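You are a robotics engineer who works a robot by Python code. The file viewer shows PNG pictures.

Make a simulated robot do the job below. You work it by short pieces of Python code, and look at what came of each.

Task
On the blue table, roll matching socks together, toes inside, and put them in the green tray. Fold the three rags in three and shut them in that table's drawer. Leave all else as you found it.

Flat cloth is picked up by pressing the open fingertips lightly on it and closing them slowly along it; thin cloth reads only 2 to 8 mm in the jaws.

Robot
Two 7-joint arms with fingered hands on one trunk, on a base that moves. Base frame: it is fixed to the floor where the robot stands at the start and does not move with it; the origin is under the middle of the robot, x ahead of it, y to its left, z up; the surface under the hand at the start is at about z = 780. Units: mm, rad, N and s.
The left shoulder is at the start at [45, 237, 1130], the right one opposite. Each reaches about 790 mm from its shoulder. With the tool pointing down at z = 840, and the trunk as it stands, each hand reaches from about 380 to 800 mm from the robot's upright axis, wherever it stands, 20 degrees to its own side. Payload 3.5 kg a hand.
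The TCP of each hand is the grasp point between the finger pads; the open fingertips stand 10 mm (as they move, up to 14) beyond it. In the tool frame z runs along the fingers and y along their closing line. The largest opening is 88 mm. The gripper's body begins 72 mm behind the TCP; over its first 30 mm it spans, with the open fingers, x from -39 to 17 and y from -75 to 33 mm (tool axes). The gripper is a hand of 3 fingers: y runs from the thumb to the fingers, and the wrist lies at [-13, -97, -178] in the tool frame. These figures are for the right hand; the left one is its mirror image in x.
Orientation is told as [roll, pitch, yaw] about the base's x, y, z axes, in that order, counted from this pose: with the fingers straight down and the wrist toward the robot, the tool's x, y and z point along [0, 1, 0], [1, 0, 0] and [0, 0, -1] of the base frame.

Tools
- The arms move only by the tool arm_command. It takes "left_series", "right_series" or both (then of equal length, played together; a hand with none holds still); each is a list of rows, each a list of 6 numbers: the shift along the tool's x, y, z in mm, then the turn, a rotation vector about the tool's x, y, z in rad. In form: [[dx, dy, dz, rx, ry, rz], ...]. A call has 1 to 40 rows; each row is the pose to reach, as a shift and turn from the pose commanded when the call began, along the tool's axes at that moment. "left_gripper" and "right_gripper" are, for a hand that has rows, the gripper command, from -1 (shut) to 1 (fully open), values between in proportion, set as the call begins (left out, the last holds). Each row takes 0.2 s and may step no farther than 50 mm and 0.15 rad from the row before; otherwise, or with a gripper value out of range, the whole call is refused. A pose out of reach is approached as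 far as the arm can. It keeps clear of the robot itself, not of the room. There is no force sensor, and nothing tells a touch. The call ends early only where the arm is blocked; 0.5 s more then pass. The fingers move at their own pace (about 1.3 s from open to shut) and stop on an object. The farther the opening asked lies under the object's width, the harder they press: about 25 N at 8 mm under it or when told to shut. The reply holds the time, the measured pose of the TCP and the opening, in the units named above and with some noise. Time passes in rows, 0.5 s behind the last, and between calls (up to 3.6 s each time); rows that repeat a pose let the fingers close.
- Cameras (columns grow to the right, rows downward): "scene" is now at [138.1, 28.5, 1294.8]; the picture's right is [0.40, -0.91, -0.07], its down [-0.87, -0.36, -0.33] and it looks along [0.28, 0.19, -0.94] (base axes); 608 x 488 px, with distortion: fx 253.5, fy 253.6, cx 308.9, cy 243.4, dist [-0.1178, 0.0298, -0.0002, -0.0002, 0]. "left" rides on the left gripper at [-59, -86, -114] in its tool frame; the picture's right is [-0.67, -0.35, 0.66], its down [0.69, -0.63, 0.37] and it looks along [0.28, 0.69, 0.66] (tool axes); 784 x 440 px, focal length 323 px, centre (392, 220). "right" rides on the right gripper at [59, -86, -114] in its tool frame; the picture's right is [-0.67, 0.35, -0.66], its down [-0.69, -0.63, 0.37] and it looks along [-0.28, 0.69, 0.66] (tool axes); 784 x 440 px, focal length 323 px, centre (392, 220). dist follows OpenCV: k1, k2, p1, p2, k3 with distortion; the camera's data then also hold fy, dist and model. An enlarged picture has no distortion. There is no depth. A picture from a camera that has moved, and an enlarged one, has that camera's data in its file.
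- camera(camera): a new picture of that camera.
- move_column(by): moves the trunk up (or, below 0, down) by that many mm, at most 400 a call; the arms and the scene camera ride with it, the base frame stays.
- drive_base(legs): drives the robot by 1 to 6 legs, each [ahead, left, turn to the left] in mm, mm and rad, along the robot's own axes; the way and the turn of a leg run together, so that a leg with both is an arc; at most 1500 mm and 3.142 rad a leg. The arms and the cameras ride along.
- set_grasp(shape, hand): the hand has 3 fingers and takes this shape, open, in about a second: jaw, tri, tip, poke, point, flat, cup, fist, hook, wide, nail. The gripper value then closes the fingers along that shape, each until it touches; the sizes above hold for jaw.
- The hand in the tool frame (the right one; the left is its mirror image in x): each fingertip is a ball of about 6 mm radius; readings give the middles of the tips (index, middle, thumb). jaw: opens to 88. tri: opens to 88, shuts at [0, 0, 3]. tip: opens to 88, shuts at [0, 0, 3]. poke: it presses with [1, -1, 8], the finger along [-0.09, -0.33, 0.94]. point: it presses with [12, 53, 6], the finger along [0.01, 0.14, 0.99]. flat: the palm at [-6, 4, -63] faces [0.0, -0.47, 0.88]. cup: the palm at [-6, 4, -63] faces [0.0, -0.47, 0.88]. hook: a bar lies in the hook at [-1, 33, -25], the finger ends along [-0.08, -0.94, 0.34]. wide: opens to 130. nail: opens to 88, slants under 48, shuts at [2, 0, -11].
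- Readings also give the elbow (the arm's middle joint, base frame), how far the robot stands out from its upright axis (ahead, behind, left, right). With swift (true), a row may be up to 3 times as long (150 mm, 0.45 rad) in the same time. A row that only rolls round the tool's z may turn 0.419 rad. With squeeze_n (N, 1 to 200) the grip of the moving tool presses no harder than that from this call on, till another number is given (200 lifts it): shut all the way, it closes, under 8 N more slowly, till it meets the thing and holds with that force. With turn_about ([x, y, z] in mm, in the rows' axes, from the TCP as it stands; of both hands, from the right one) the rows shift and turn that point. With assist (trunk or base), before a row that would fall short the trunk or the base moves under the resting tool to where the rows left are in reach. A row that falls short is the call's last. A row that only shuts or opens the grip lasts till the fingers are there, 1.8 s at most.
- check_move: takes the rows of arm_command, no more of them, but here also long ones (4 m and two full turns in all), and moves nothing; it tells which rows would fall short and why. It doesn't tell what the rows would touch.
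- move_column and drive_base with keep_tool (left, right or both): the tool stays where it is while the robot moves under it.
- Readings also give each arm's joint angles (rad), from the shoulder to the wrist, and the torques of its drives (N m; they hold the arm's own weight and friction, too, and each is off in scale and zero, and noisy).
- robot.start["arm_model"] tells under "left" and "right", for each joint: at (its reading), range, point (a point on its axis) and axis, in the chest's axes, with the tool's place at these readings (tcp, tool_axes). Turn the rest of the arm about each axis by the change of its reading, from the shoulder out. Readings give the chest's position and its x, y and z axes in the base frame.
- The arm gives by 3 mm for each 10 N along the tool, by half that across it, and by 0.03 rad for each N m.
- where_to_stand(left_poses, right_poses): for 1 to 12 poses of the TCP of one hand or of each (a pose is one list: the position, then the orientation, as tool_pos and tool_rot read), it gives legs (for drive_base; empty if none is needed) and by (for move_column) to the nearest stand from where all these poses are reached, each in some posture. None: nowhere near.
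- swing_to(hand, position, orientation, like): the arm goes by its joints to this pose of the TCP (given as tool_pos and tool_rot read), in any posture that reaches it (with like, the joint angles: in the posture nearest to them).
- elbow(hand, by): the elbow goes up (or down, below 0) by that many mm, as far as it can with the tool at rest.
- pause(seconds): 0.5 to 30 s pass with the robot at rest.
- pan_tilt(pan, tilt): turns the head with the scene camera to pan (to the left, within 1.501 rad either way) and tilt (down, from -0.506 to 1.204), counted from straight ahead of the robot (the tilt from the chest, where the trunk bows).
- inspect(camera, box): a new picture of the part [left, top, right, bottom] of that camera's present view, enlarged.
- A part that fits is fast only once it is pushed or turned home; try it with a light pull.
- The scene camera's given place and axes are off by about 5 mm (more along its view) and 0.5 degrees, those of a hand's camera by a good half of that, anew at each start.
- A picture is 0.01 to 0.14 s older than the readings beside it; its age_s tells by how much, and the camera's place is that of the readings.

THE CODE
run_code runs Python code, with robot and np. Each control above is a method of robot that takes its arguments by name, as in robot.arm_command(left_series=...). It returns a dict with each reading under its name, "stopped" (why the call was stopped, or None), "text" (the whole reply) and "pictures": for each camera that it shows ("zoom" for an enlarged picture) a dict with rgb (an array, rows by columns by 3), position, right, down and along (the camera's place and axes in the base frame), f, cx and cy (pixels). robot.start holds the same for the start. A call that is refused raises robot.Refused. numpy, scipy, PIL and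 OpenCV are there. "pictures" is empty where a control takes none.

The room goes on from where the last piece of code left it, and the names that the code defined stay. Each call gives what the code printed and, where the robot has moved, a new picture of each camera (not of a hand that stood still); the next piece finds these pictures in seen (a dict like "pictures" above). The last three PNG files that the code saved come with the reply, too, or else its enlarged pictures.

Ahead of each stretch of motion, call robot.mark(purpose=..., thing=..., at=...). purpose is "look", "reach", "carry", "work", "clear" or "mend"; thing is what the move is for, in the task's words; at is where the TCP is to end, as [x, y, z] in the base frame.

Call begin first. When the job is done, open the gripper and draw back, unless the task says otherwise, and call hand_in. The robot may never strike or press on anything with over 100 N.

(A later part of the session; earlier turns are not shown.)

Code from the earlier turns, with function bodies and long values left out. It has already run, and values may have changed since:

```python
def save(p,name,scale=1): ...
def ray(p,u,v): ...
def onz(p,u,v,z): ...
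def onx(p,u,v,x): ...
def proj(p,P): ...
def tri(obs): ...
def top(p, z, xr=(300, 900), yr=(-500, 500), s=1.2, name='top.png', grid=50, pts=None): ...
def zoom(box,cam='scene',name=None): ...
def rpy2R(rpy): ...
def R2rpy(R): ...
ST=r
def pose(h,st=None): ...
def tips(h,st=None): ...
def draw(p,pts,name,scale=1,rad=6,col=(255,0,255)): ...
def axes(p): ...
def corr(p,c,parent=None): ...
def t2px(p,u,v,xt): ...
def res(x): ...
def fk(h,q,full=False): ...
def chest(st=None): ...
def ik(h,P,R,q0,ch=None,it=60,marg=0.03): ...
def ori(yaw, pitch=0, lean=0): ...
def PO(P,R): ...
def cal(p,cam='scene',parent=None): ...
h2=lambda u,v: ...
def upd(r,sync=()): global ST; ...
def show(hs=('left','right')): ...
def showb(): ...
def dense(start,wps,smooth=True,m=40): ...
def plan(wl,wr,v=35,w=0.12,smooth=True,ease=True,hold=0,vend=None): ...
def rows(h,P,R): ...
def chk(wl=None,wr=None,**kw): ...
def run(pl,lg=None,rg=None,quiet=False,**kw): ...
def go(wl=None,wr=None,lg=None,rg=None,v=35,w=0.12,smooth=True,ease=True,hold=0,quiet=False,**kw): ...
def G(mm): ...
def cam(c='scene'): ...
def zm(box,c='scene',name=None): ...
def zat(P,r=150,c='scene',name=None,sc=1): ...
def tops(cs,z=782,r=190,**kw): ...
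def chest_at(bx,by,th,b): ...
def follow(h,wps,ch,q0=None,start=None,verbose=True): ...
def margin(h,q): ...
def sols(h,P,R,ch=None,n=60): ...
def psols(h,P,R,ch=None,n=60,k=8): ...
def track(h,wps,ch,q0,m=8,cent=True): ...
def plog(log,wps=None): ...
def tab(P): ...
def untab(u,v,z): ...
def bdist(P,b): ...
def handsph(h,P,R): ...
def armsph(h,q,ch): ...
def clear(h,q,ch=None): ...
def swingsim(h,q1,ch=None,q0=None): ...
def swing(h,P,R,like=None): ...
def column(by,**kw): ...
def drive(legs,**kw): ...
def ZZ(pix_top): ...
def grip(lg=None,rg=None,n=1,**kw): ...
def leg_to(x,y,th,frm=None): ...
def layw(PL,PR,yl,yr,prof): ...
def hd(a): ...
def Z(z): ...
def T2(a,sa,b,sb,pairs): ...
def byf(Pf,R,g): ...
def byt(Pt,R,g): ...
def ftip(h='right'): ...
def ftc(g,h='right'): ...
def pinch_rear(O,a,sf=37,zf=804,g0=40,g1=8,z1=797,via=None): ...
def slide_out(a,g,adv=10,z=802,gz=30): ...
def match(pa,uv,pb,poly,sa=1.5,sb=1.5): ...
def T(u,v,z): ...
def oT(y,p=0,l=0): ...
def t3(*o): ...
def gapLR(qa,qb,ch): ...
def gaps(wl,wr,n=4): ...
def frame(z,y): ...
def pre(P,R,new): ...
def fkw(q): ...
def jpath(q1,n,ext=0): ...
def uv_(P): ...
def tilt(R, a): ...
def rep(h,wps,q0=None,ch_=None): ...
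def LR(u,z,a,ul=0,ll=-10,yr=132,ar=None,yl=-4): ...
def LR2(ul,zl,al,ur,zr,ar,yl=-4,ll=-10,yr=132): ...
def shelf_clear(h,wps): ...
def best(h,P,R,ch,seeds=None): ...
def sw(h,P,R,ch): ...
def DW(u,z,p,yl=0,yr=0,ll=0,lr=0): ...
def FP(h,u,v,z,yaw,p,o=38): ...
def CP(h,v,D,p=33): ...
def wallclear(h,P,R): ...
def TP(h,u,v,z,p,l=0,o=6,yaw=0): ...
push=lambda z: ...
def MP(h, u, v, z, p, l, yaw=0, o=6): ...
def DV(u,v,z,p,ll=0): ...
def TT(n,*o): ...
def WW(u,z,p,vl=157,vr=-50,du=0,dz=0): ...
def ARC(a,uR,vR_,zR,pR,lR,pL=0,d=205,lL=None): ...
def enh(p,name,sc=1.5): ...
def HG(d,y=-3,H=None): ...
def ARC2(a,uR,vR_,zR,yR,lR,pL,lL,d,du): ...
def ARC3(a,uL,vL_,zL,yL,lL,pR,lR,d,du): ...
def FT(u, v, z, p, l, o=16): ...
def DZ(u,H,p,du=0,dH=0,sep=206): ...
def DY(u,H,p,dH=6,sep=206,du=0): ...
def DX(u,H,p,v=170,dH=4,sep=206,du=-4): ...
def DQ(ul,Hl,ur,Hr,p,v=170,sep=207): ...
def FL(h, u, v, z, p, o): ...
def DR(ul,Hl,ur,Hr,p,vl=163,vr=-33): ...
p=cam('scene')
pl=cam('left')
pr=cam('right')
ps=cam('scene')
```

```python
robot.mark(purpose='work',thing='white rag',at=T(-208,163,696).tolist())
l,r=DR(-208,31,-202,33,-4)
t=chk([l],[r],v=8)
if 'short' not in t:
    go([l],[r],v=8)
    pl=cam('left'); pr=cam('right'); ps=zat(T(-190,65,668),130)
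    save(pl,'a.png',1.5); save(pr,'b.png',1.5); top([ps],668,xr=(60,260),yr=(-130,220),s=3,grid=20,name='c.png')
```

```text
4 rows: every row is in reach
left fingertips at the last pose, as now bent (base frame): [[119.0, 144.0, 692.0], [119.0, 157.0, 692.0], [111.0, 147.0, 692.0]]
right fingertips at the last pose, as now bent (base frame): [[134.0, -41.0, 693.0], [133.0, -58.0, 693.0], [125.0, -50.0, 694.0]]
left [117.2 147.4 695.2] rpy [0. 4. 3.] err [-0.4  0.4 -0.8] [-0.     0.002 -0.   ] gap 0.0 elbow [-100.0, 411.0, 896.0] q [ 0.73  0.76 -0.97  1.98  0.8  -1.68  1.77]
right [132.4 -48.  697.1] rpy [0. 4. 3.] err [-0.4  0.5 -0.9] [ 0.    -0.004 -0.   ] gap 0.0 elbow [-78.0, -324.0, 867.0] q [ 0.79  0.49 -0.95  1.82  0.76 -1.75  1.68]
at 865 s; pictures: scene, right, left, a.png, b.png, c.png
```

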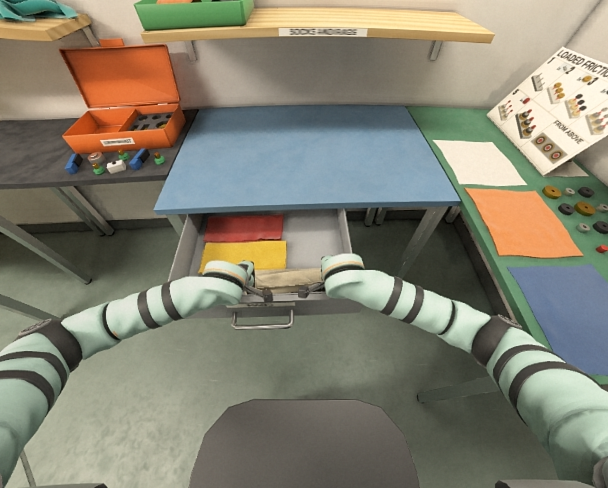

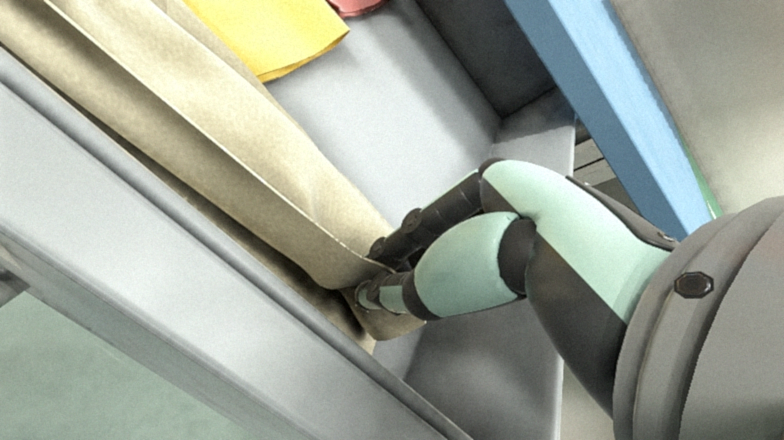

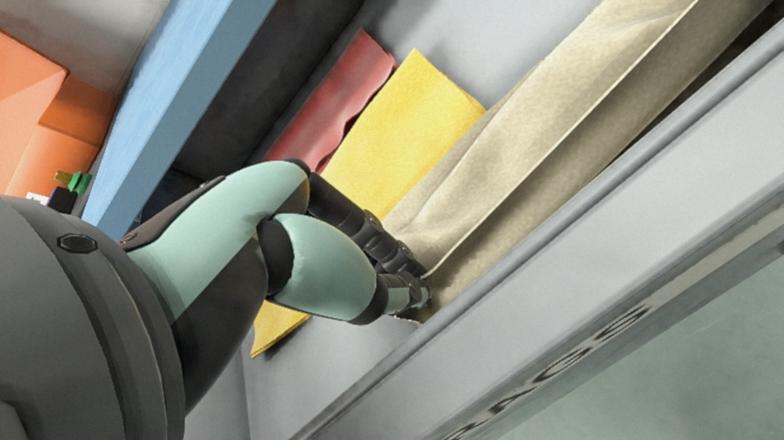

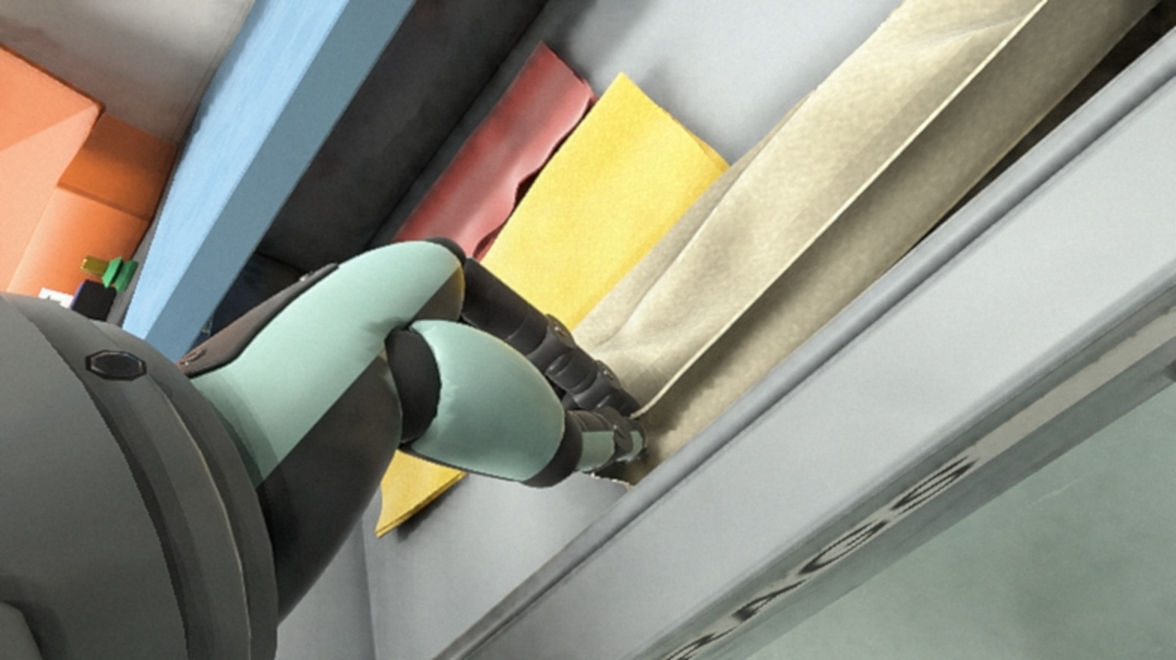

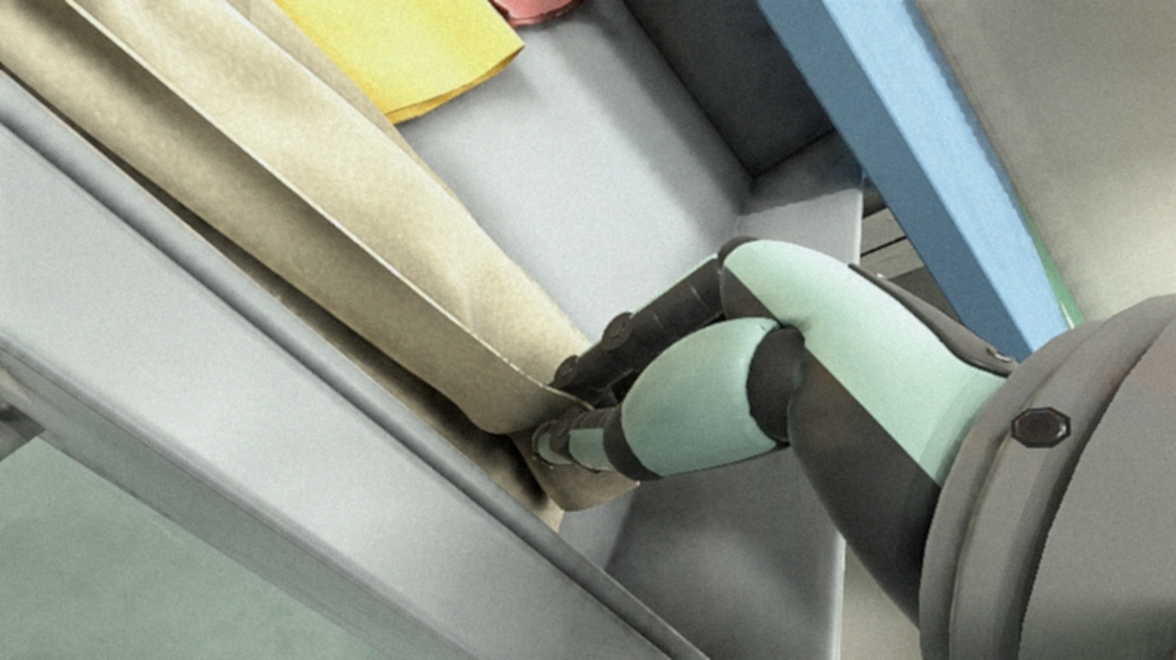

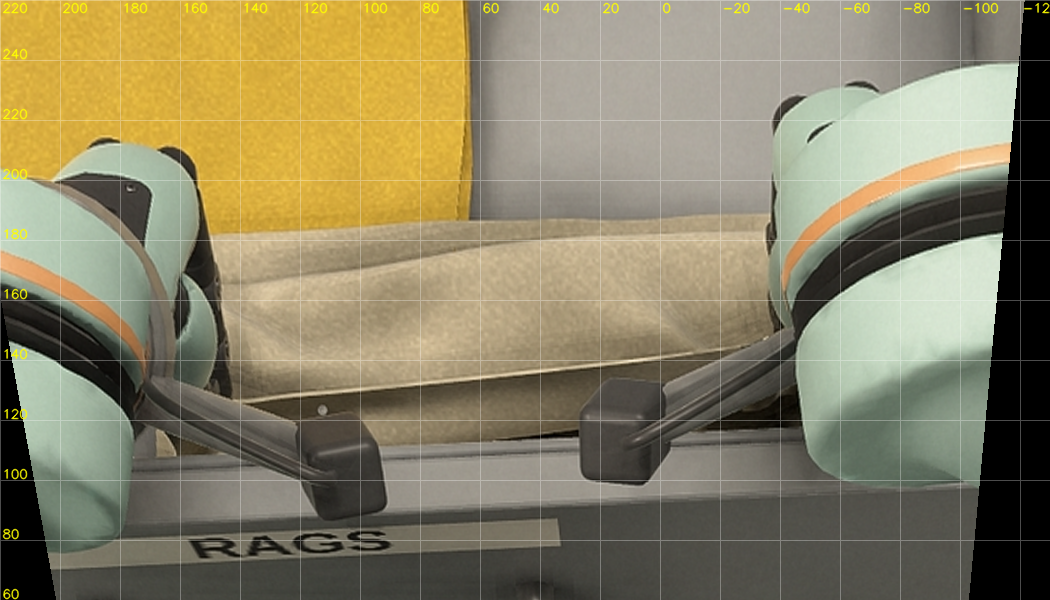

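```python
ql=zm([340,20,720,330],'left'); qr=zm([60,20,460,350],'right')
save(ql,'a.png',1.5); save(qr,'b.png',1.5)
top([pl,pr],668,xr=(60,260),yr=(-130,220),s=3,grid=20,name='c.png')
```

```text
at 865 s; pictures: a.png, b.png, c.png
```

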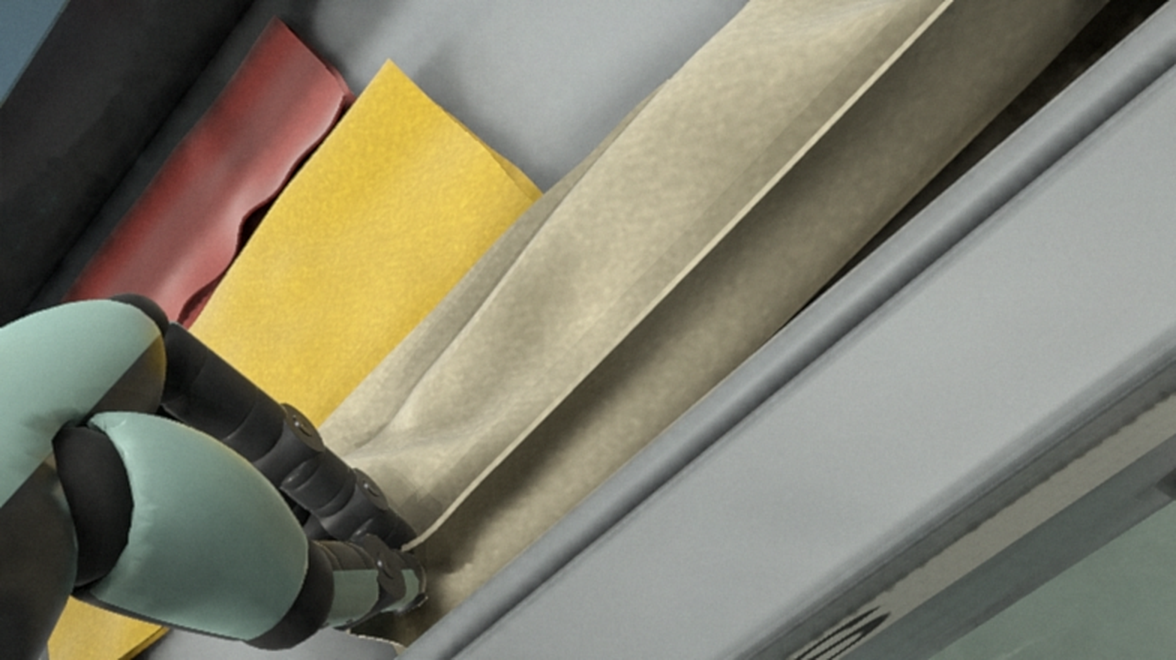

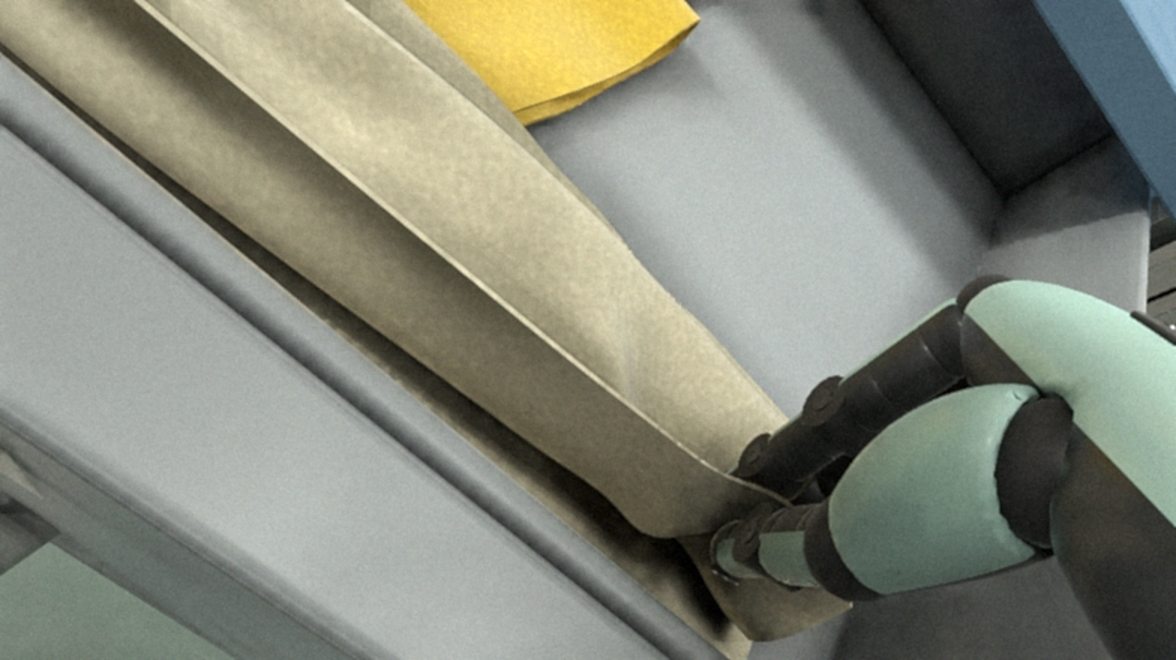

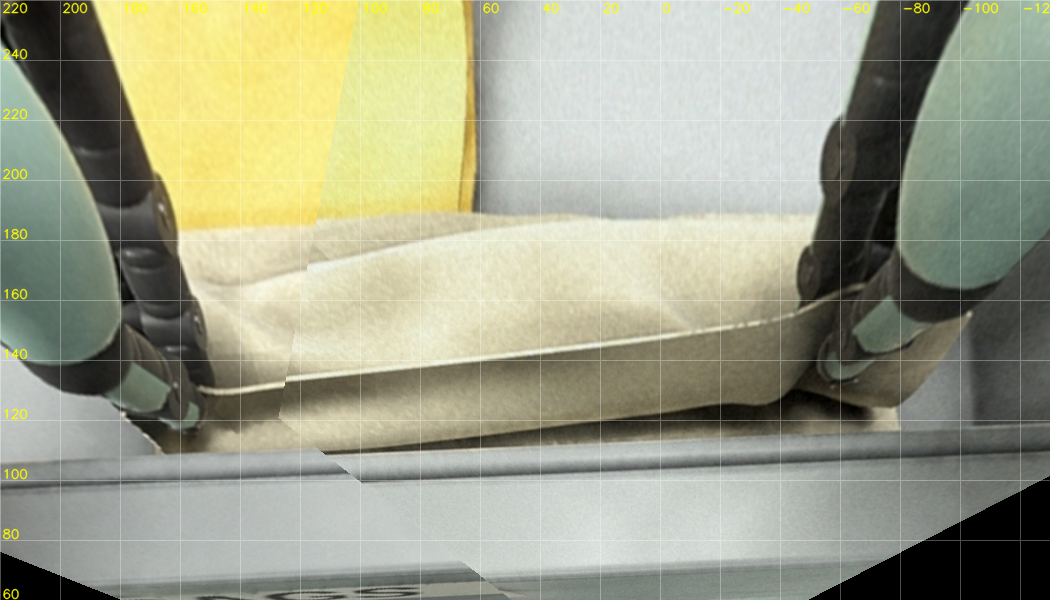

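```python
robot.mark(purpose='work',thing='white rag',at=T(-206,163,689).tolist())
l,r=DR(-206,24,-194,27,-2)
print(wallclear('left',*l),wallclear('right',*r))
t=chk([l],[r],v=6)
if 'short' not in t:
    go([l],[r],v=6)
    pl=cam('left'); pr=cam('right'); ps=zat(T(-190,65,668),130)
    ql=zm([340,20,720,330],'left'); qr=zm([60,20,460,350],'right')
    save(ql,'a.png',1.5); save(qr,'b.png',1.5); top([ps],668,xr=(60,260),yr=(-130,220),s=3,grid=20,name='c.png')
```

```text
(0, 'thumb') (8, 'thumb')
3 rows: every row is in reach
left fingertips at the last pose, as now bent (base frame): [[121.0, 144.0, 685.0], [121.0, 157.0, 685.0], [113.0, 147.0, 685.0]]
right fingertips at the last pose, as now bent (base frame): [[142.0, -41.0, 687.0], [142.0, -57.0, 687.0], [133.0, -50.0, 687.0]]
left [119.5 147.4 688.4] rpy [-0.  2.  3.] err [-0.1  0.3 -0.6] [-0.002  0.003 -0.   ] gap 0.0 elbow [-104.0, 411.0, 893.0] q [ 0.72  0.76 -0.98  1.97  0.73 -1.64  1.77]
right [140.4 -47.8 691.2] rpy [-0.  2.  3.] err [-0.4  0.3 -0.8] [-0.002  0.003 -0.   ] gap 0.0 elbow [-78.0, -323.0, 867.0] q [ 0.79  0.49 -0.96  1.79  0.71 -1.7   1.67]
at 866 s; pictures: scene, right, left, a.png, b.png, c.png
```

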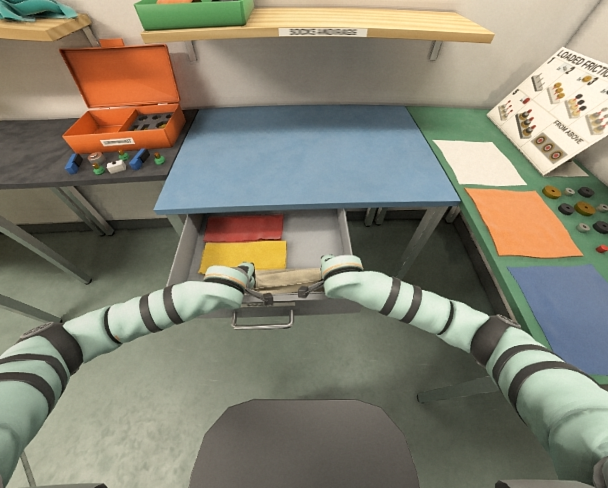

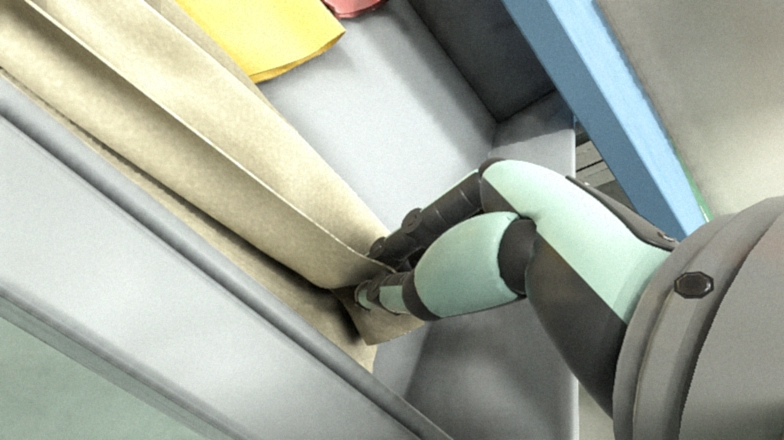

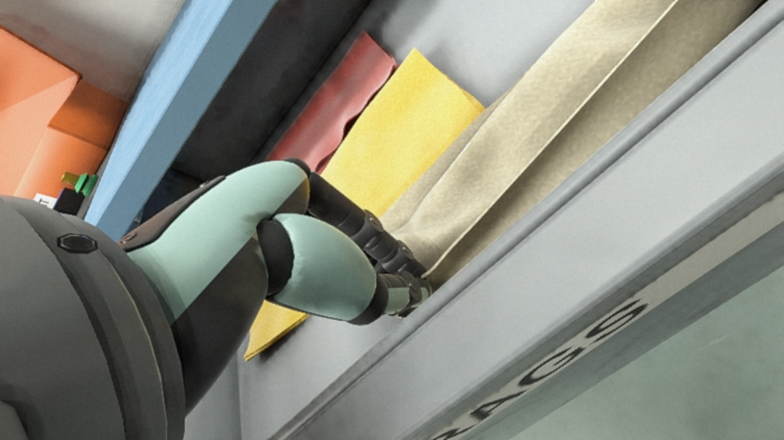

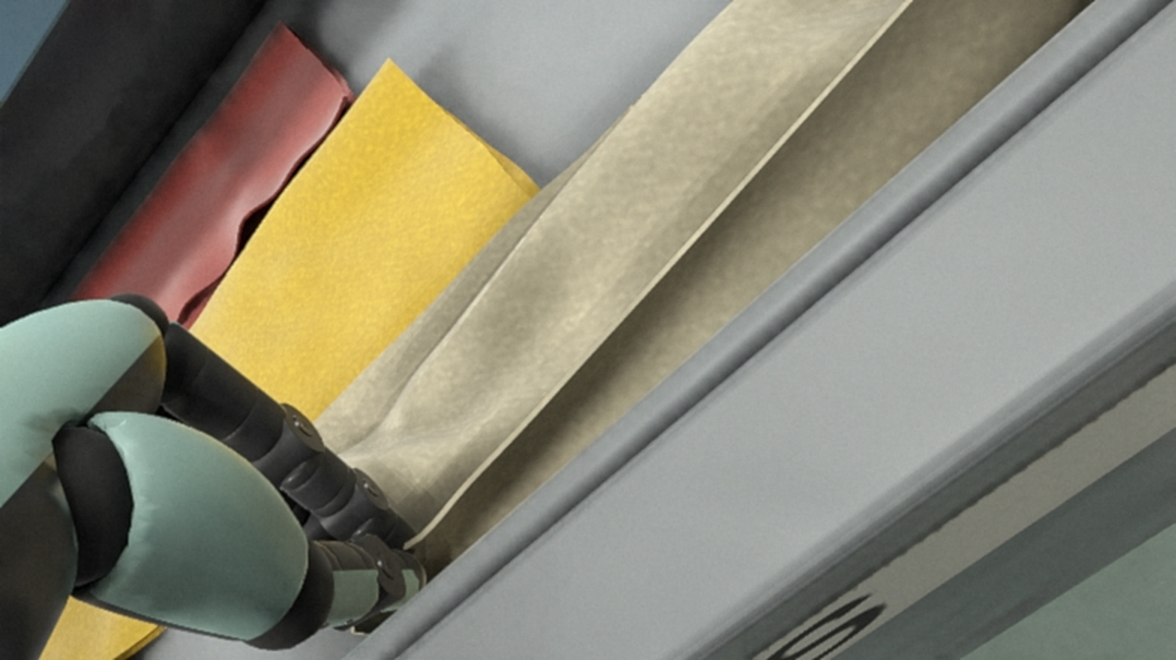

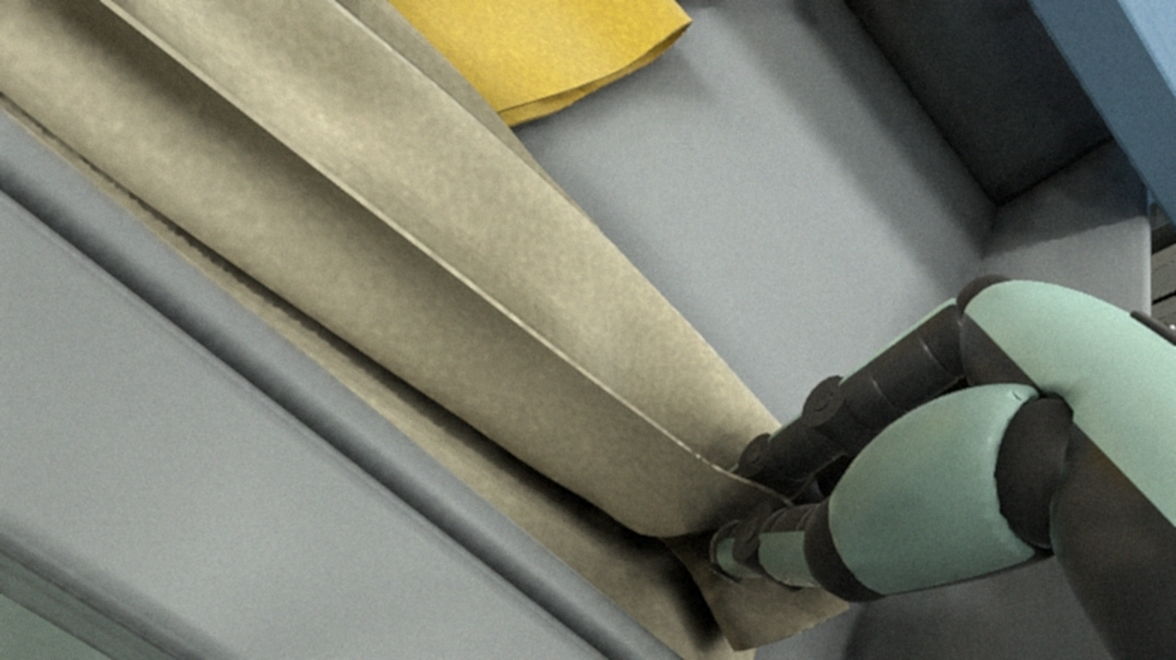

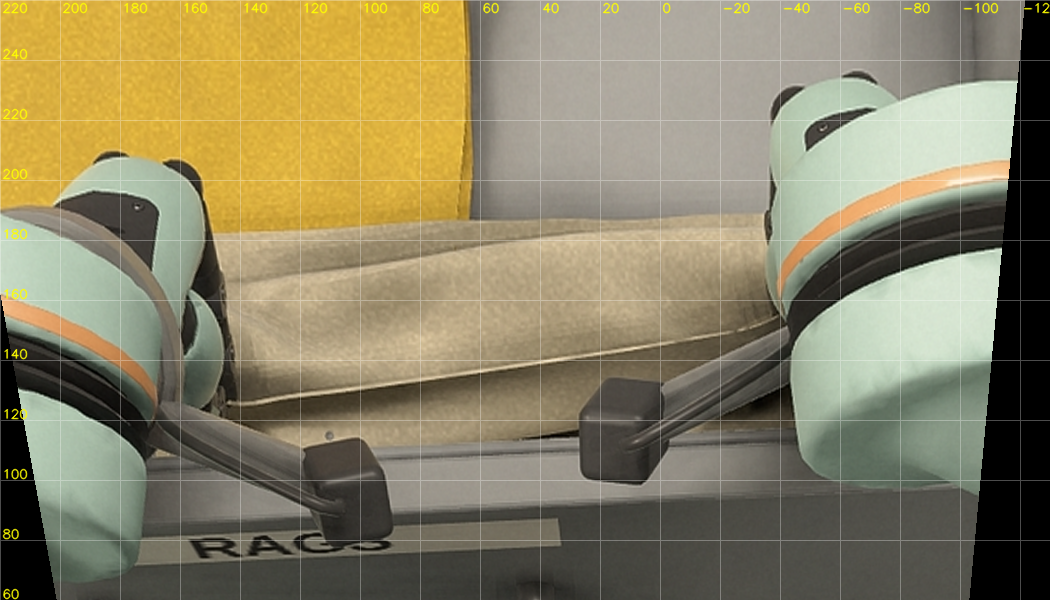

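```python
o=24
Ls=[FL('left',-207,163,686,-14,12),FL('left',-212,163,683,-28,o)]
Rs=[FL('right',-196,-33,688,-14,12),FL('right',-207,-33,684,-28,o)]
for a,b in zip(Ls,Rs): print(wallclear('left',*a),wallclear('right',*b),uv_(a[0]),uv_(b[0]))
print(gaps(Ls,Rs))
t=chk(Ls,Rs,v=8,w=0.08)
```

```text
(0, 'thumb') (6, 'thumb') [-218.  161.  692.] [-207.  -31.  694.]
(6, 'thumb') (9, 'thumb') [-226.  161.  694.] [-221.  -31.  695.]
([25, 23, 22, 22, 22], [195, 193, 192, 192, 192])
7 rows: every row is in reach
left fingertips at the last pose, as now bent (base frame): [[99.0, 141.0, 690.0], [99.0, 154.0, 690.0], [92.0, 144.0, 693.0]]
right fingertips at the last pose, as now bent (base frame): [[112.0, -40.0, 690.0], [112.0, -57.0, 690.0], [105.0, -49.0, 694.0]]
at 866 s; pictures: scene
```

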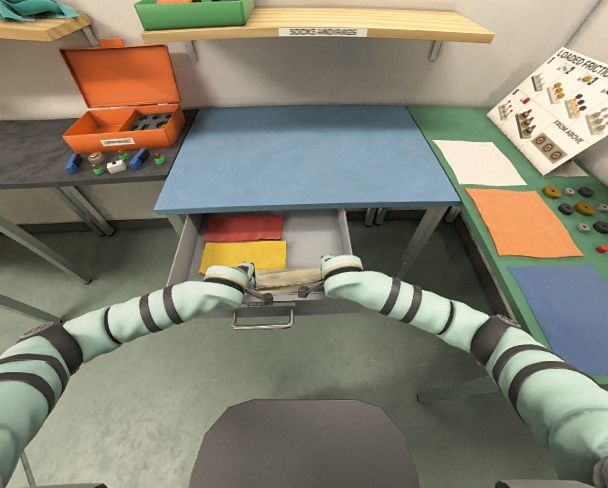

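```python
robot.mark(purpose='work',thing='white rag',at=Ls[-1][0].tolist())
go(Ls,Rs,lg=G(o),rg=G(o),v=8,w=0.08)
def look3(z=668):
    global pl,pr,ps
    pl=cam('left'); pr=cam('right'); ps=zat(T(-190,65,668),130)
    ql=zm([340,20,760,380],'left'); qr=zm([40,20,460,380],'right')
    save(ql,'a.png',1.5); save(qr,'b.png',1.5); top([ps],z,xr=(60,260),yr=(-130,220),s=3,grid=20,name='c.png')
look3()
```

```text
left [ 98.8 144.4 693.8] rpy [ 0. 28.  3.] err [-0.4  0.2 -0.3] [-0.  0. -0.] gap 24.4 elbow [-69.0, 394.0, 912.0] q [ 0.85  0.72 -0.92  1.79  1.37 -1.83  1.68]
right [112.5 -47.6 694.4] rpy [ 0. 28.  3.] err [-0.7 -0.2 -0.7] [ 0.004  0.001 -0.   ] gap 23.8 elbow [-52.0, -300.0, 882.0] q [ 0.89  0.43 -0.86  1.61  1.3  -1.97  1.64]
at 868 s; pictures: scene, right, left, a.png, b.png, c.png
```

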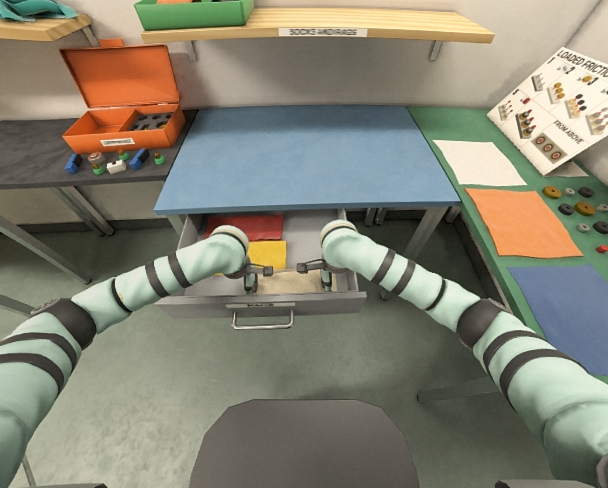

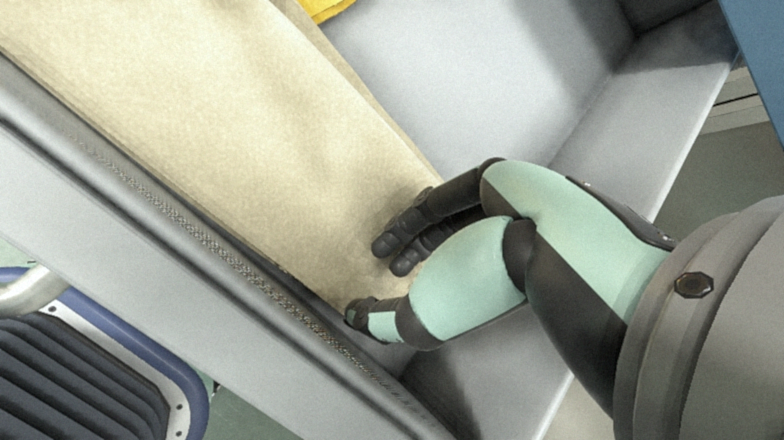

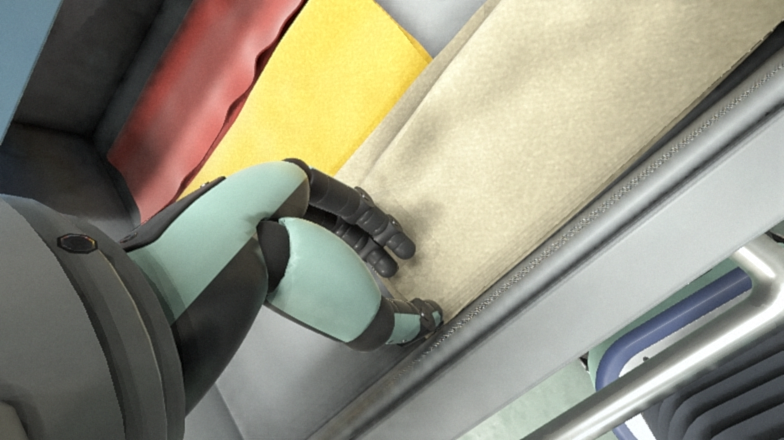

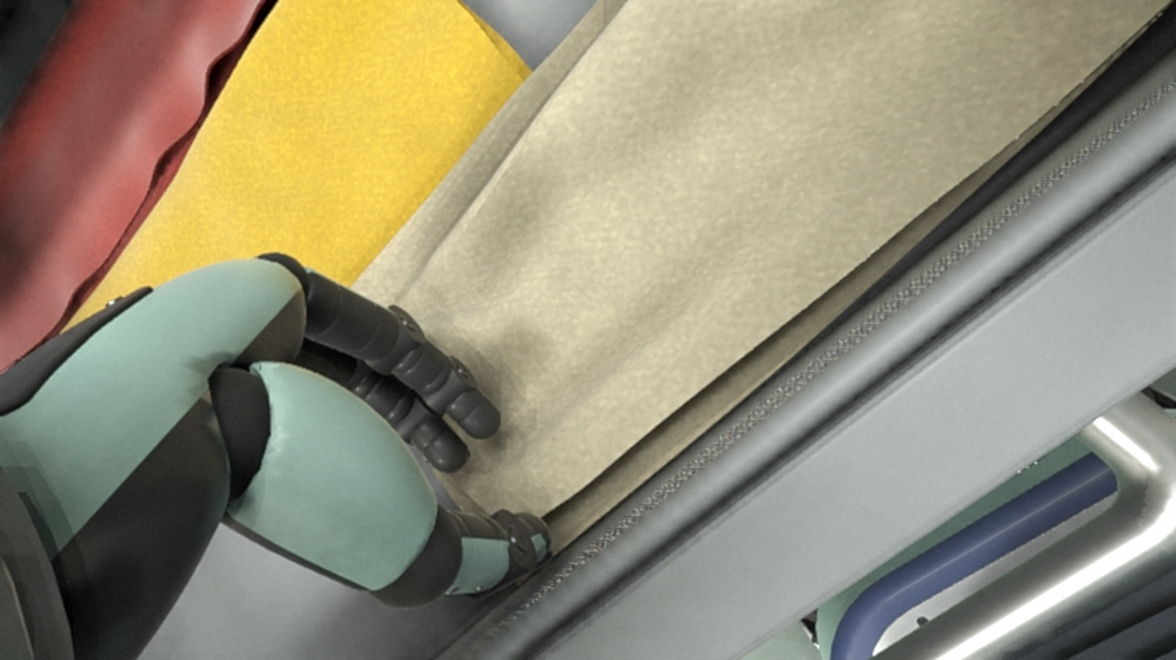

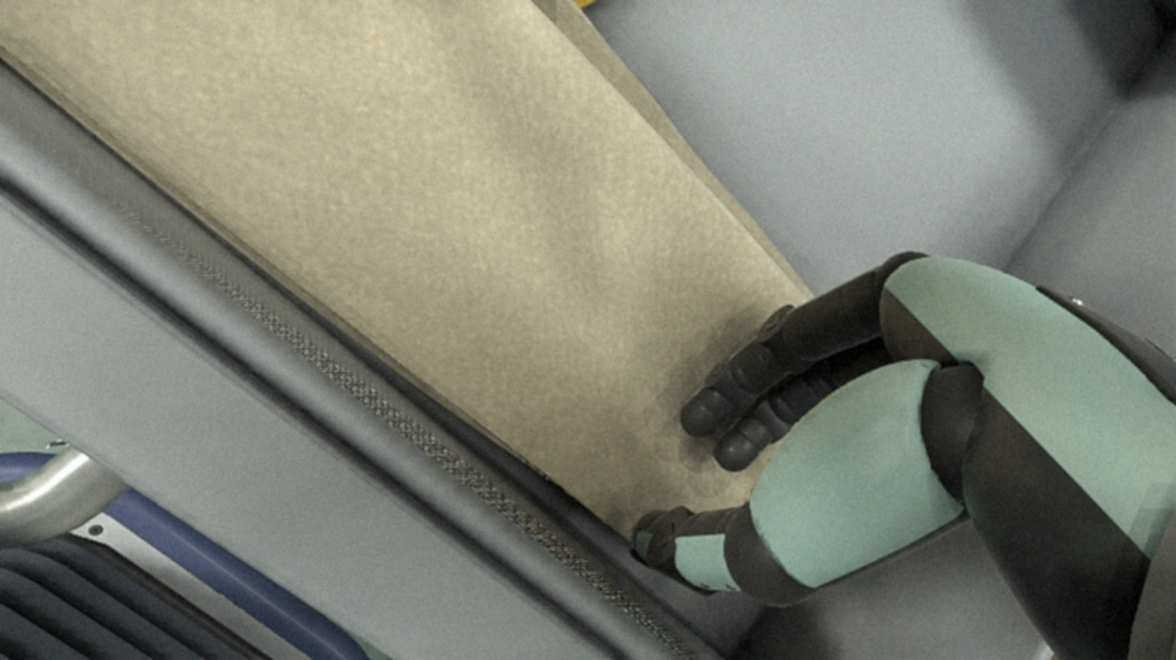

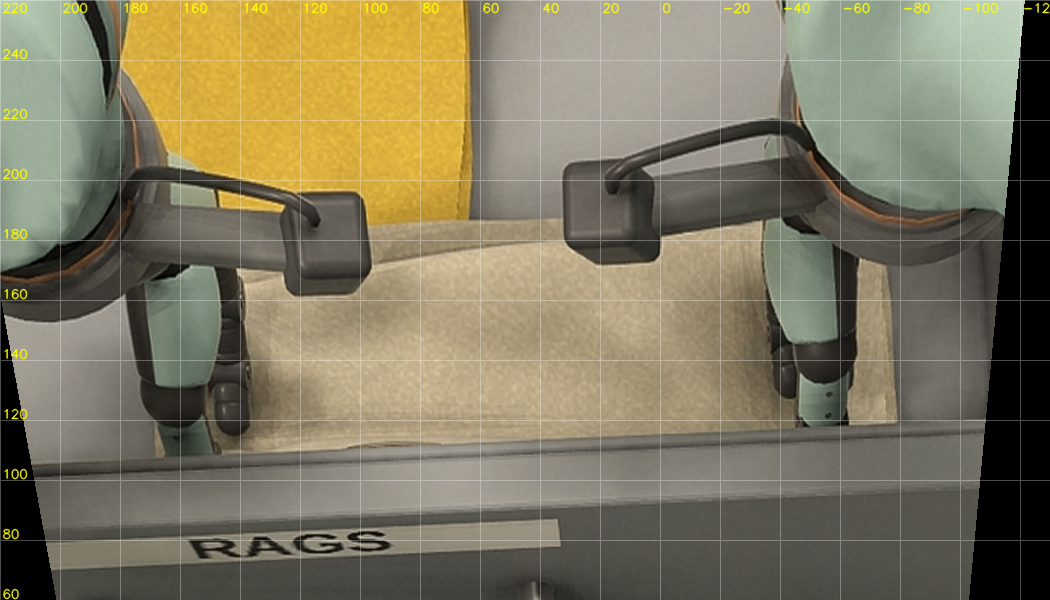

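```python
Ls=[(T(-222,163,720),oT(0,-28)),(T(-215,168,785),oT(0,-22))]
Rs=[(T(-218,-33,720),oT(0,-28)),(T(-212,-45,785),oT(0,-22))]
print(gaps(Ls,Rs))
t=chk(Ls,Rs,v=22,w=0.08)
if 'short' not in t:
    robot.mark(purpose='clear',thing='white rag',at=Ls[-1][0].tolist())
    go(Ls,Rs,v=22,w=0.08)
    pl=cam('left'); pr=cam('right')
    top([pl],666,xr=(40,260),yr=(-130,220),s=3,grid=20,name='a.png')
    top([pr],666,xr=(40,260),yr=(-130,220),s=3,grid=20,name='b.png')
    ps=zat(T(-190,65,668),130); top([ps],666,xr=(40,260),yr=(-130,220),s=3,grid=20,name='c.png')
```

```text
([24, 28, 34, 40, 43], [194, 198, 204, 210, 213])
6 rows: every row is in reach
left fingertips at the last pose, as now bent (base frame): [[126.0, 148.0, 775.0], [125.0, 162.0, 775.0], [91.0, 151.0, 789.0]]
right fingertips at the last pose, as now bent (base frame): [[138.0, -55.0, 775.0], [139.0, -70.0, 775.0], [104.0, -62.0, 789.0]]
left [110.4 152.  784.8] rpy [ 0. 22.  3.] err [ 0.1  0.3 -0.2] [0.002 0.002 0.001] gap 24.4 elbow [-49.0, 417.0, 961.0] q [ 0.99  0.85 -0.88  2.    1.55 -1.98  1.86]
right [123.  -61.1 784.2] rpy [ 0. 22.  3.] err [-0.4 -0.2 -0.8] [ 0.002  0.003 -0.003] gap 23.8 elbow [-27.0, -325.0, 920.0] q [ 1.    0.55 -0.81  1.84  1.51 -2.18  1.86]
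at 869 s; pictures: scene, right, left, a.png, b.png, c.png
```

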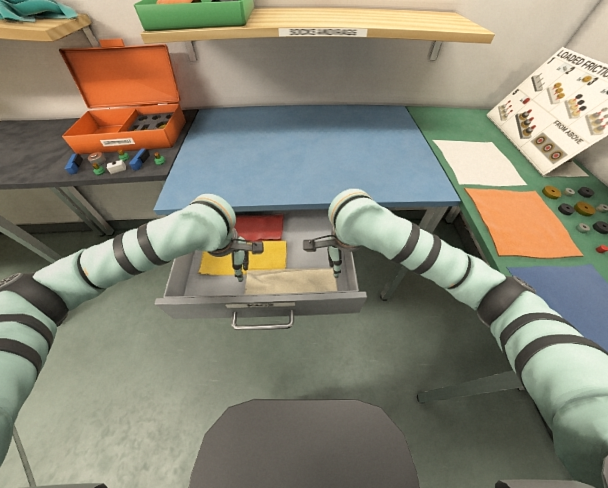

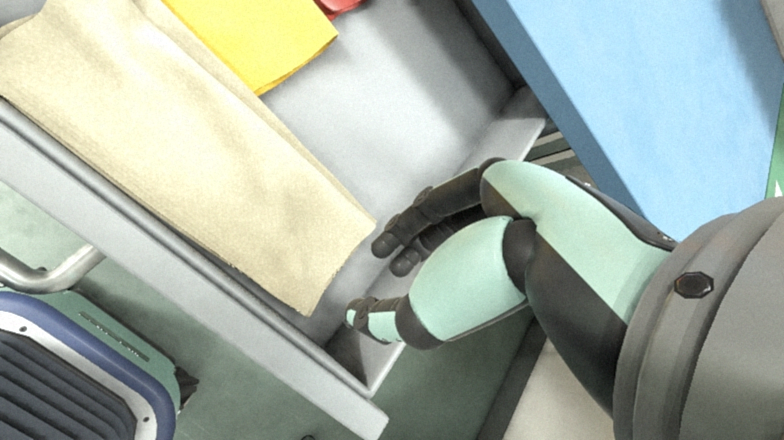

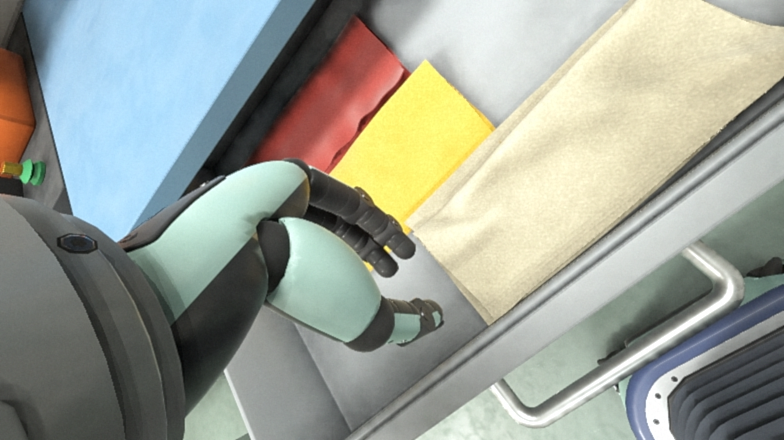

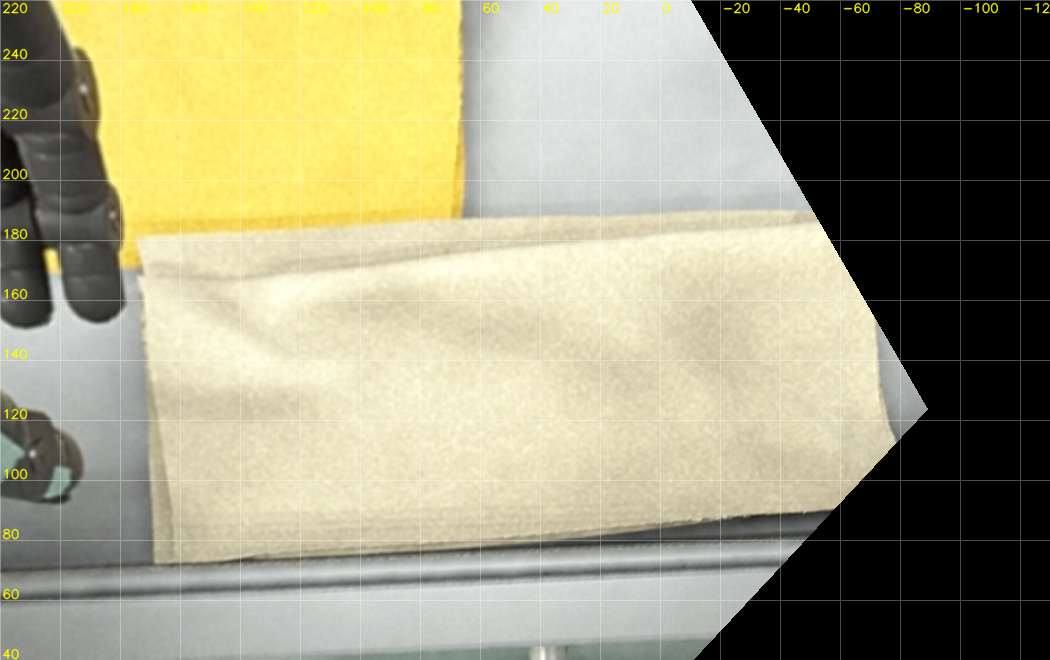

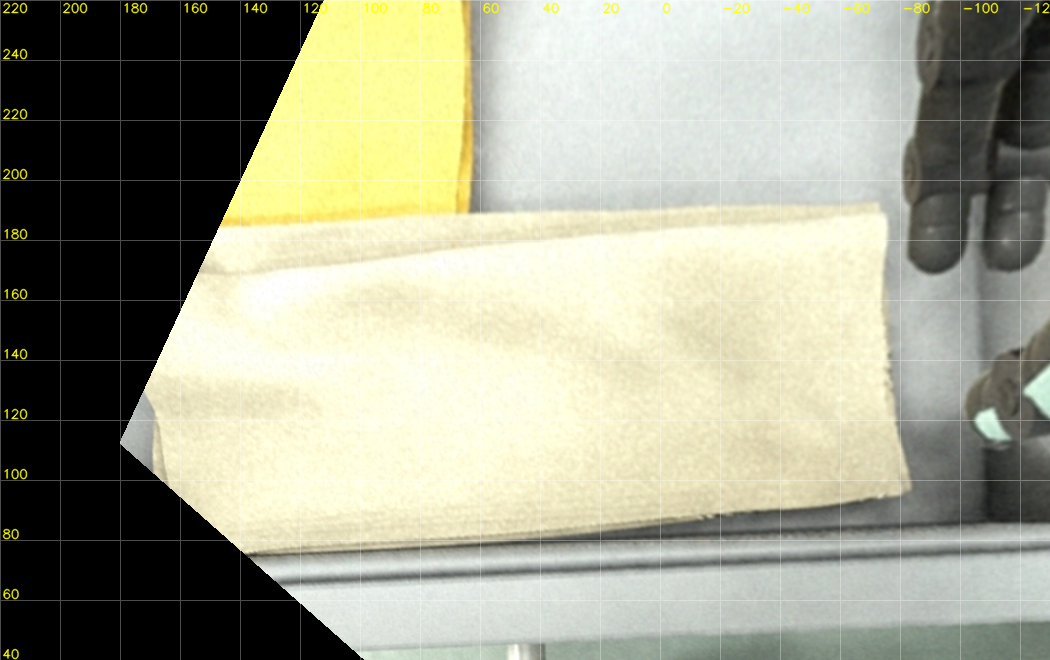

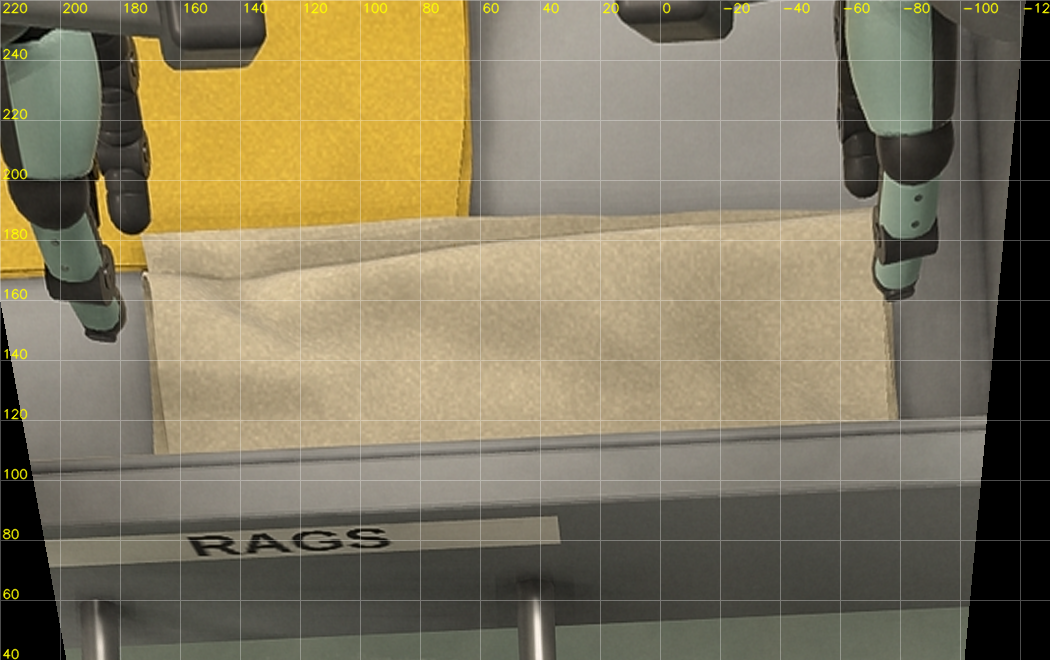

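```python
ql=zm([380,130,680,340],'left'); qr=zm([150,110,430,340],'right')
save(ql,'a.png',1.5); save(qr,'b.png',1.5)
q=zat(T(-110,130,668),190,name='c.png',sc=2)
```

```text
at 869 s; pictures: a.png, b.png, c.png
```

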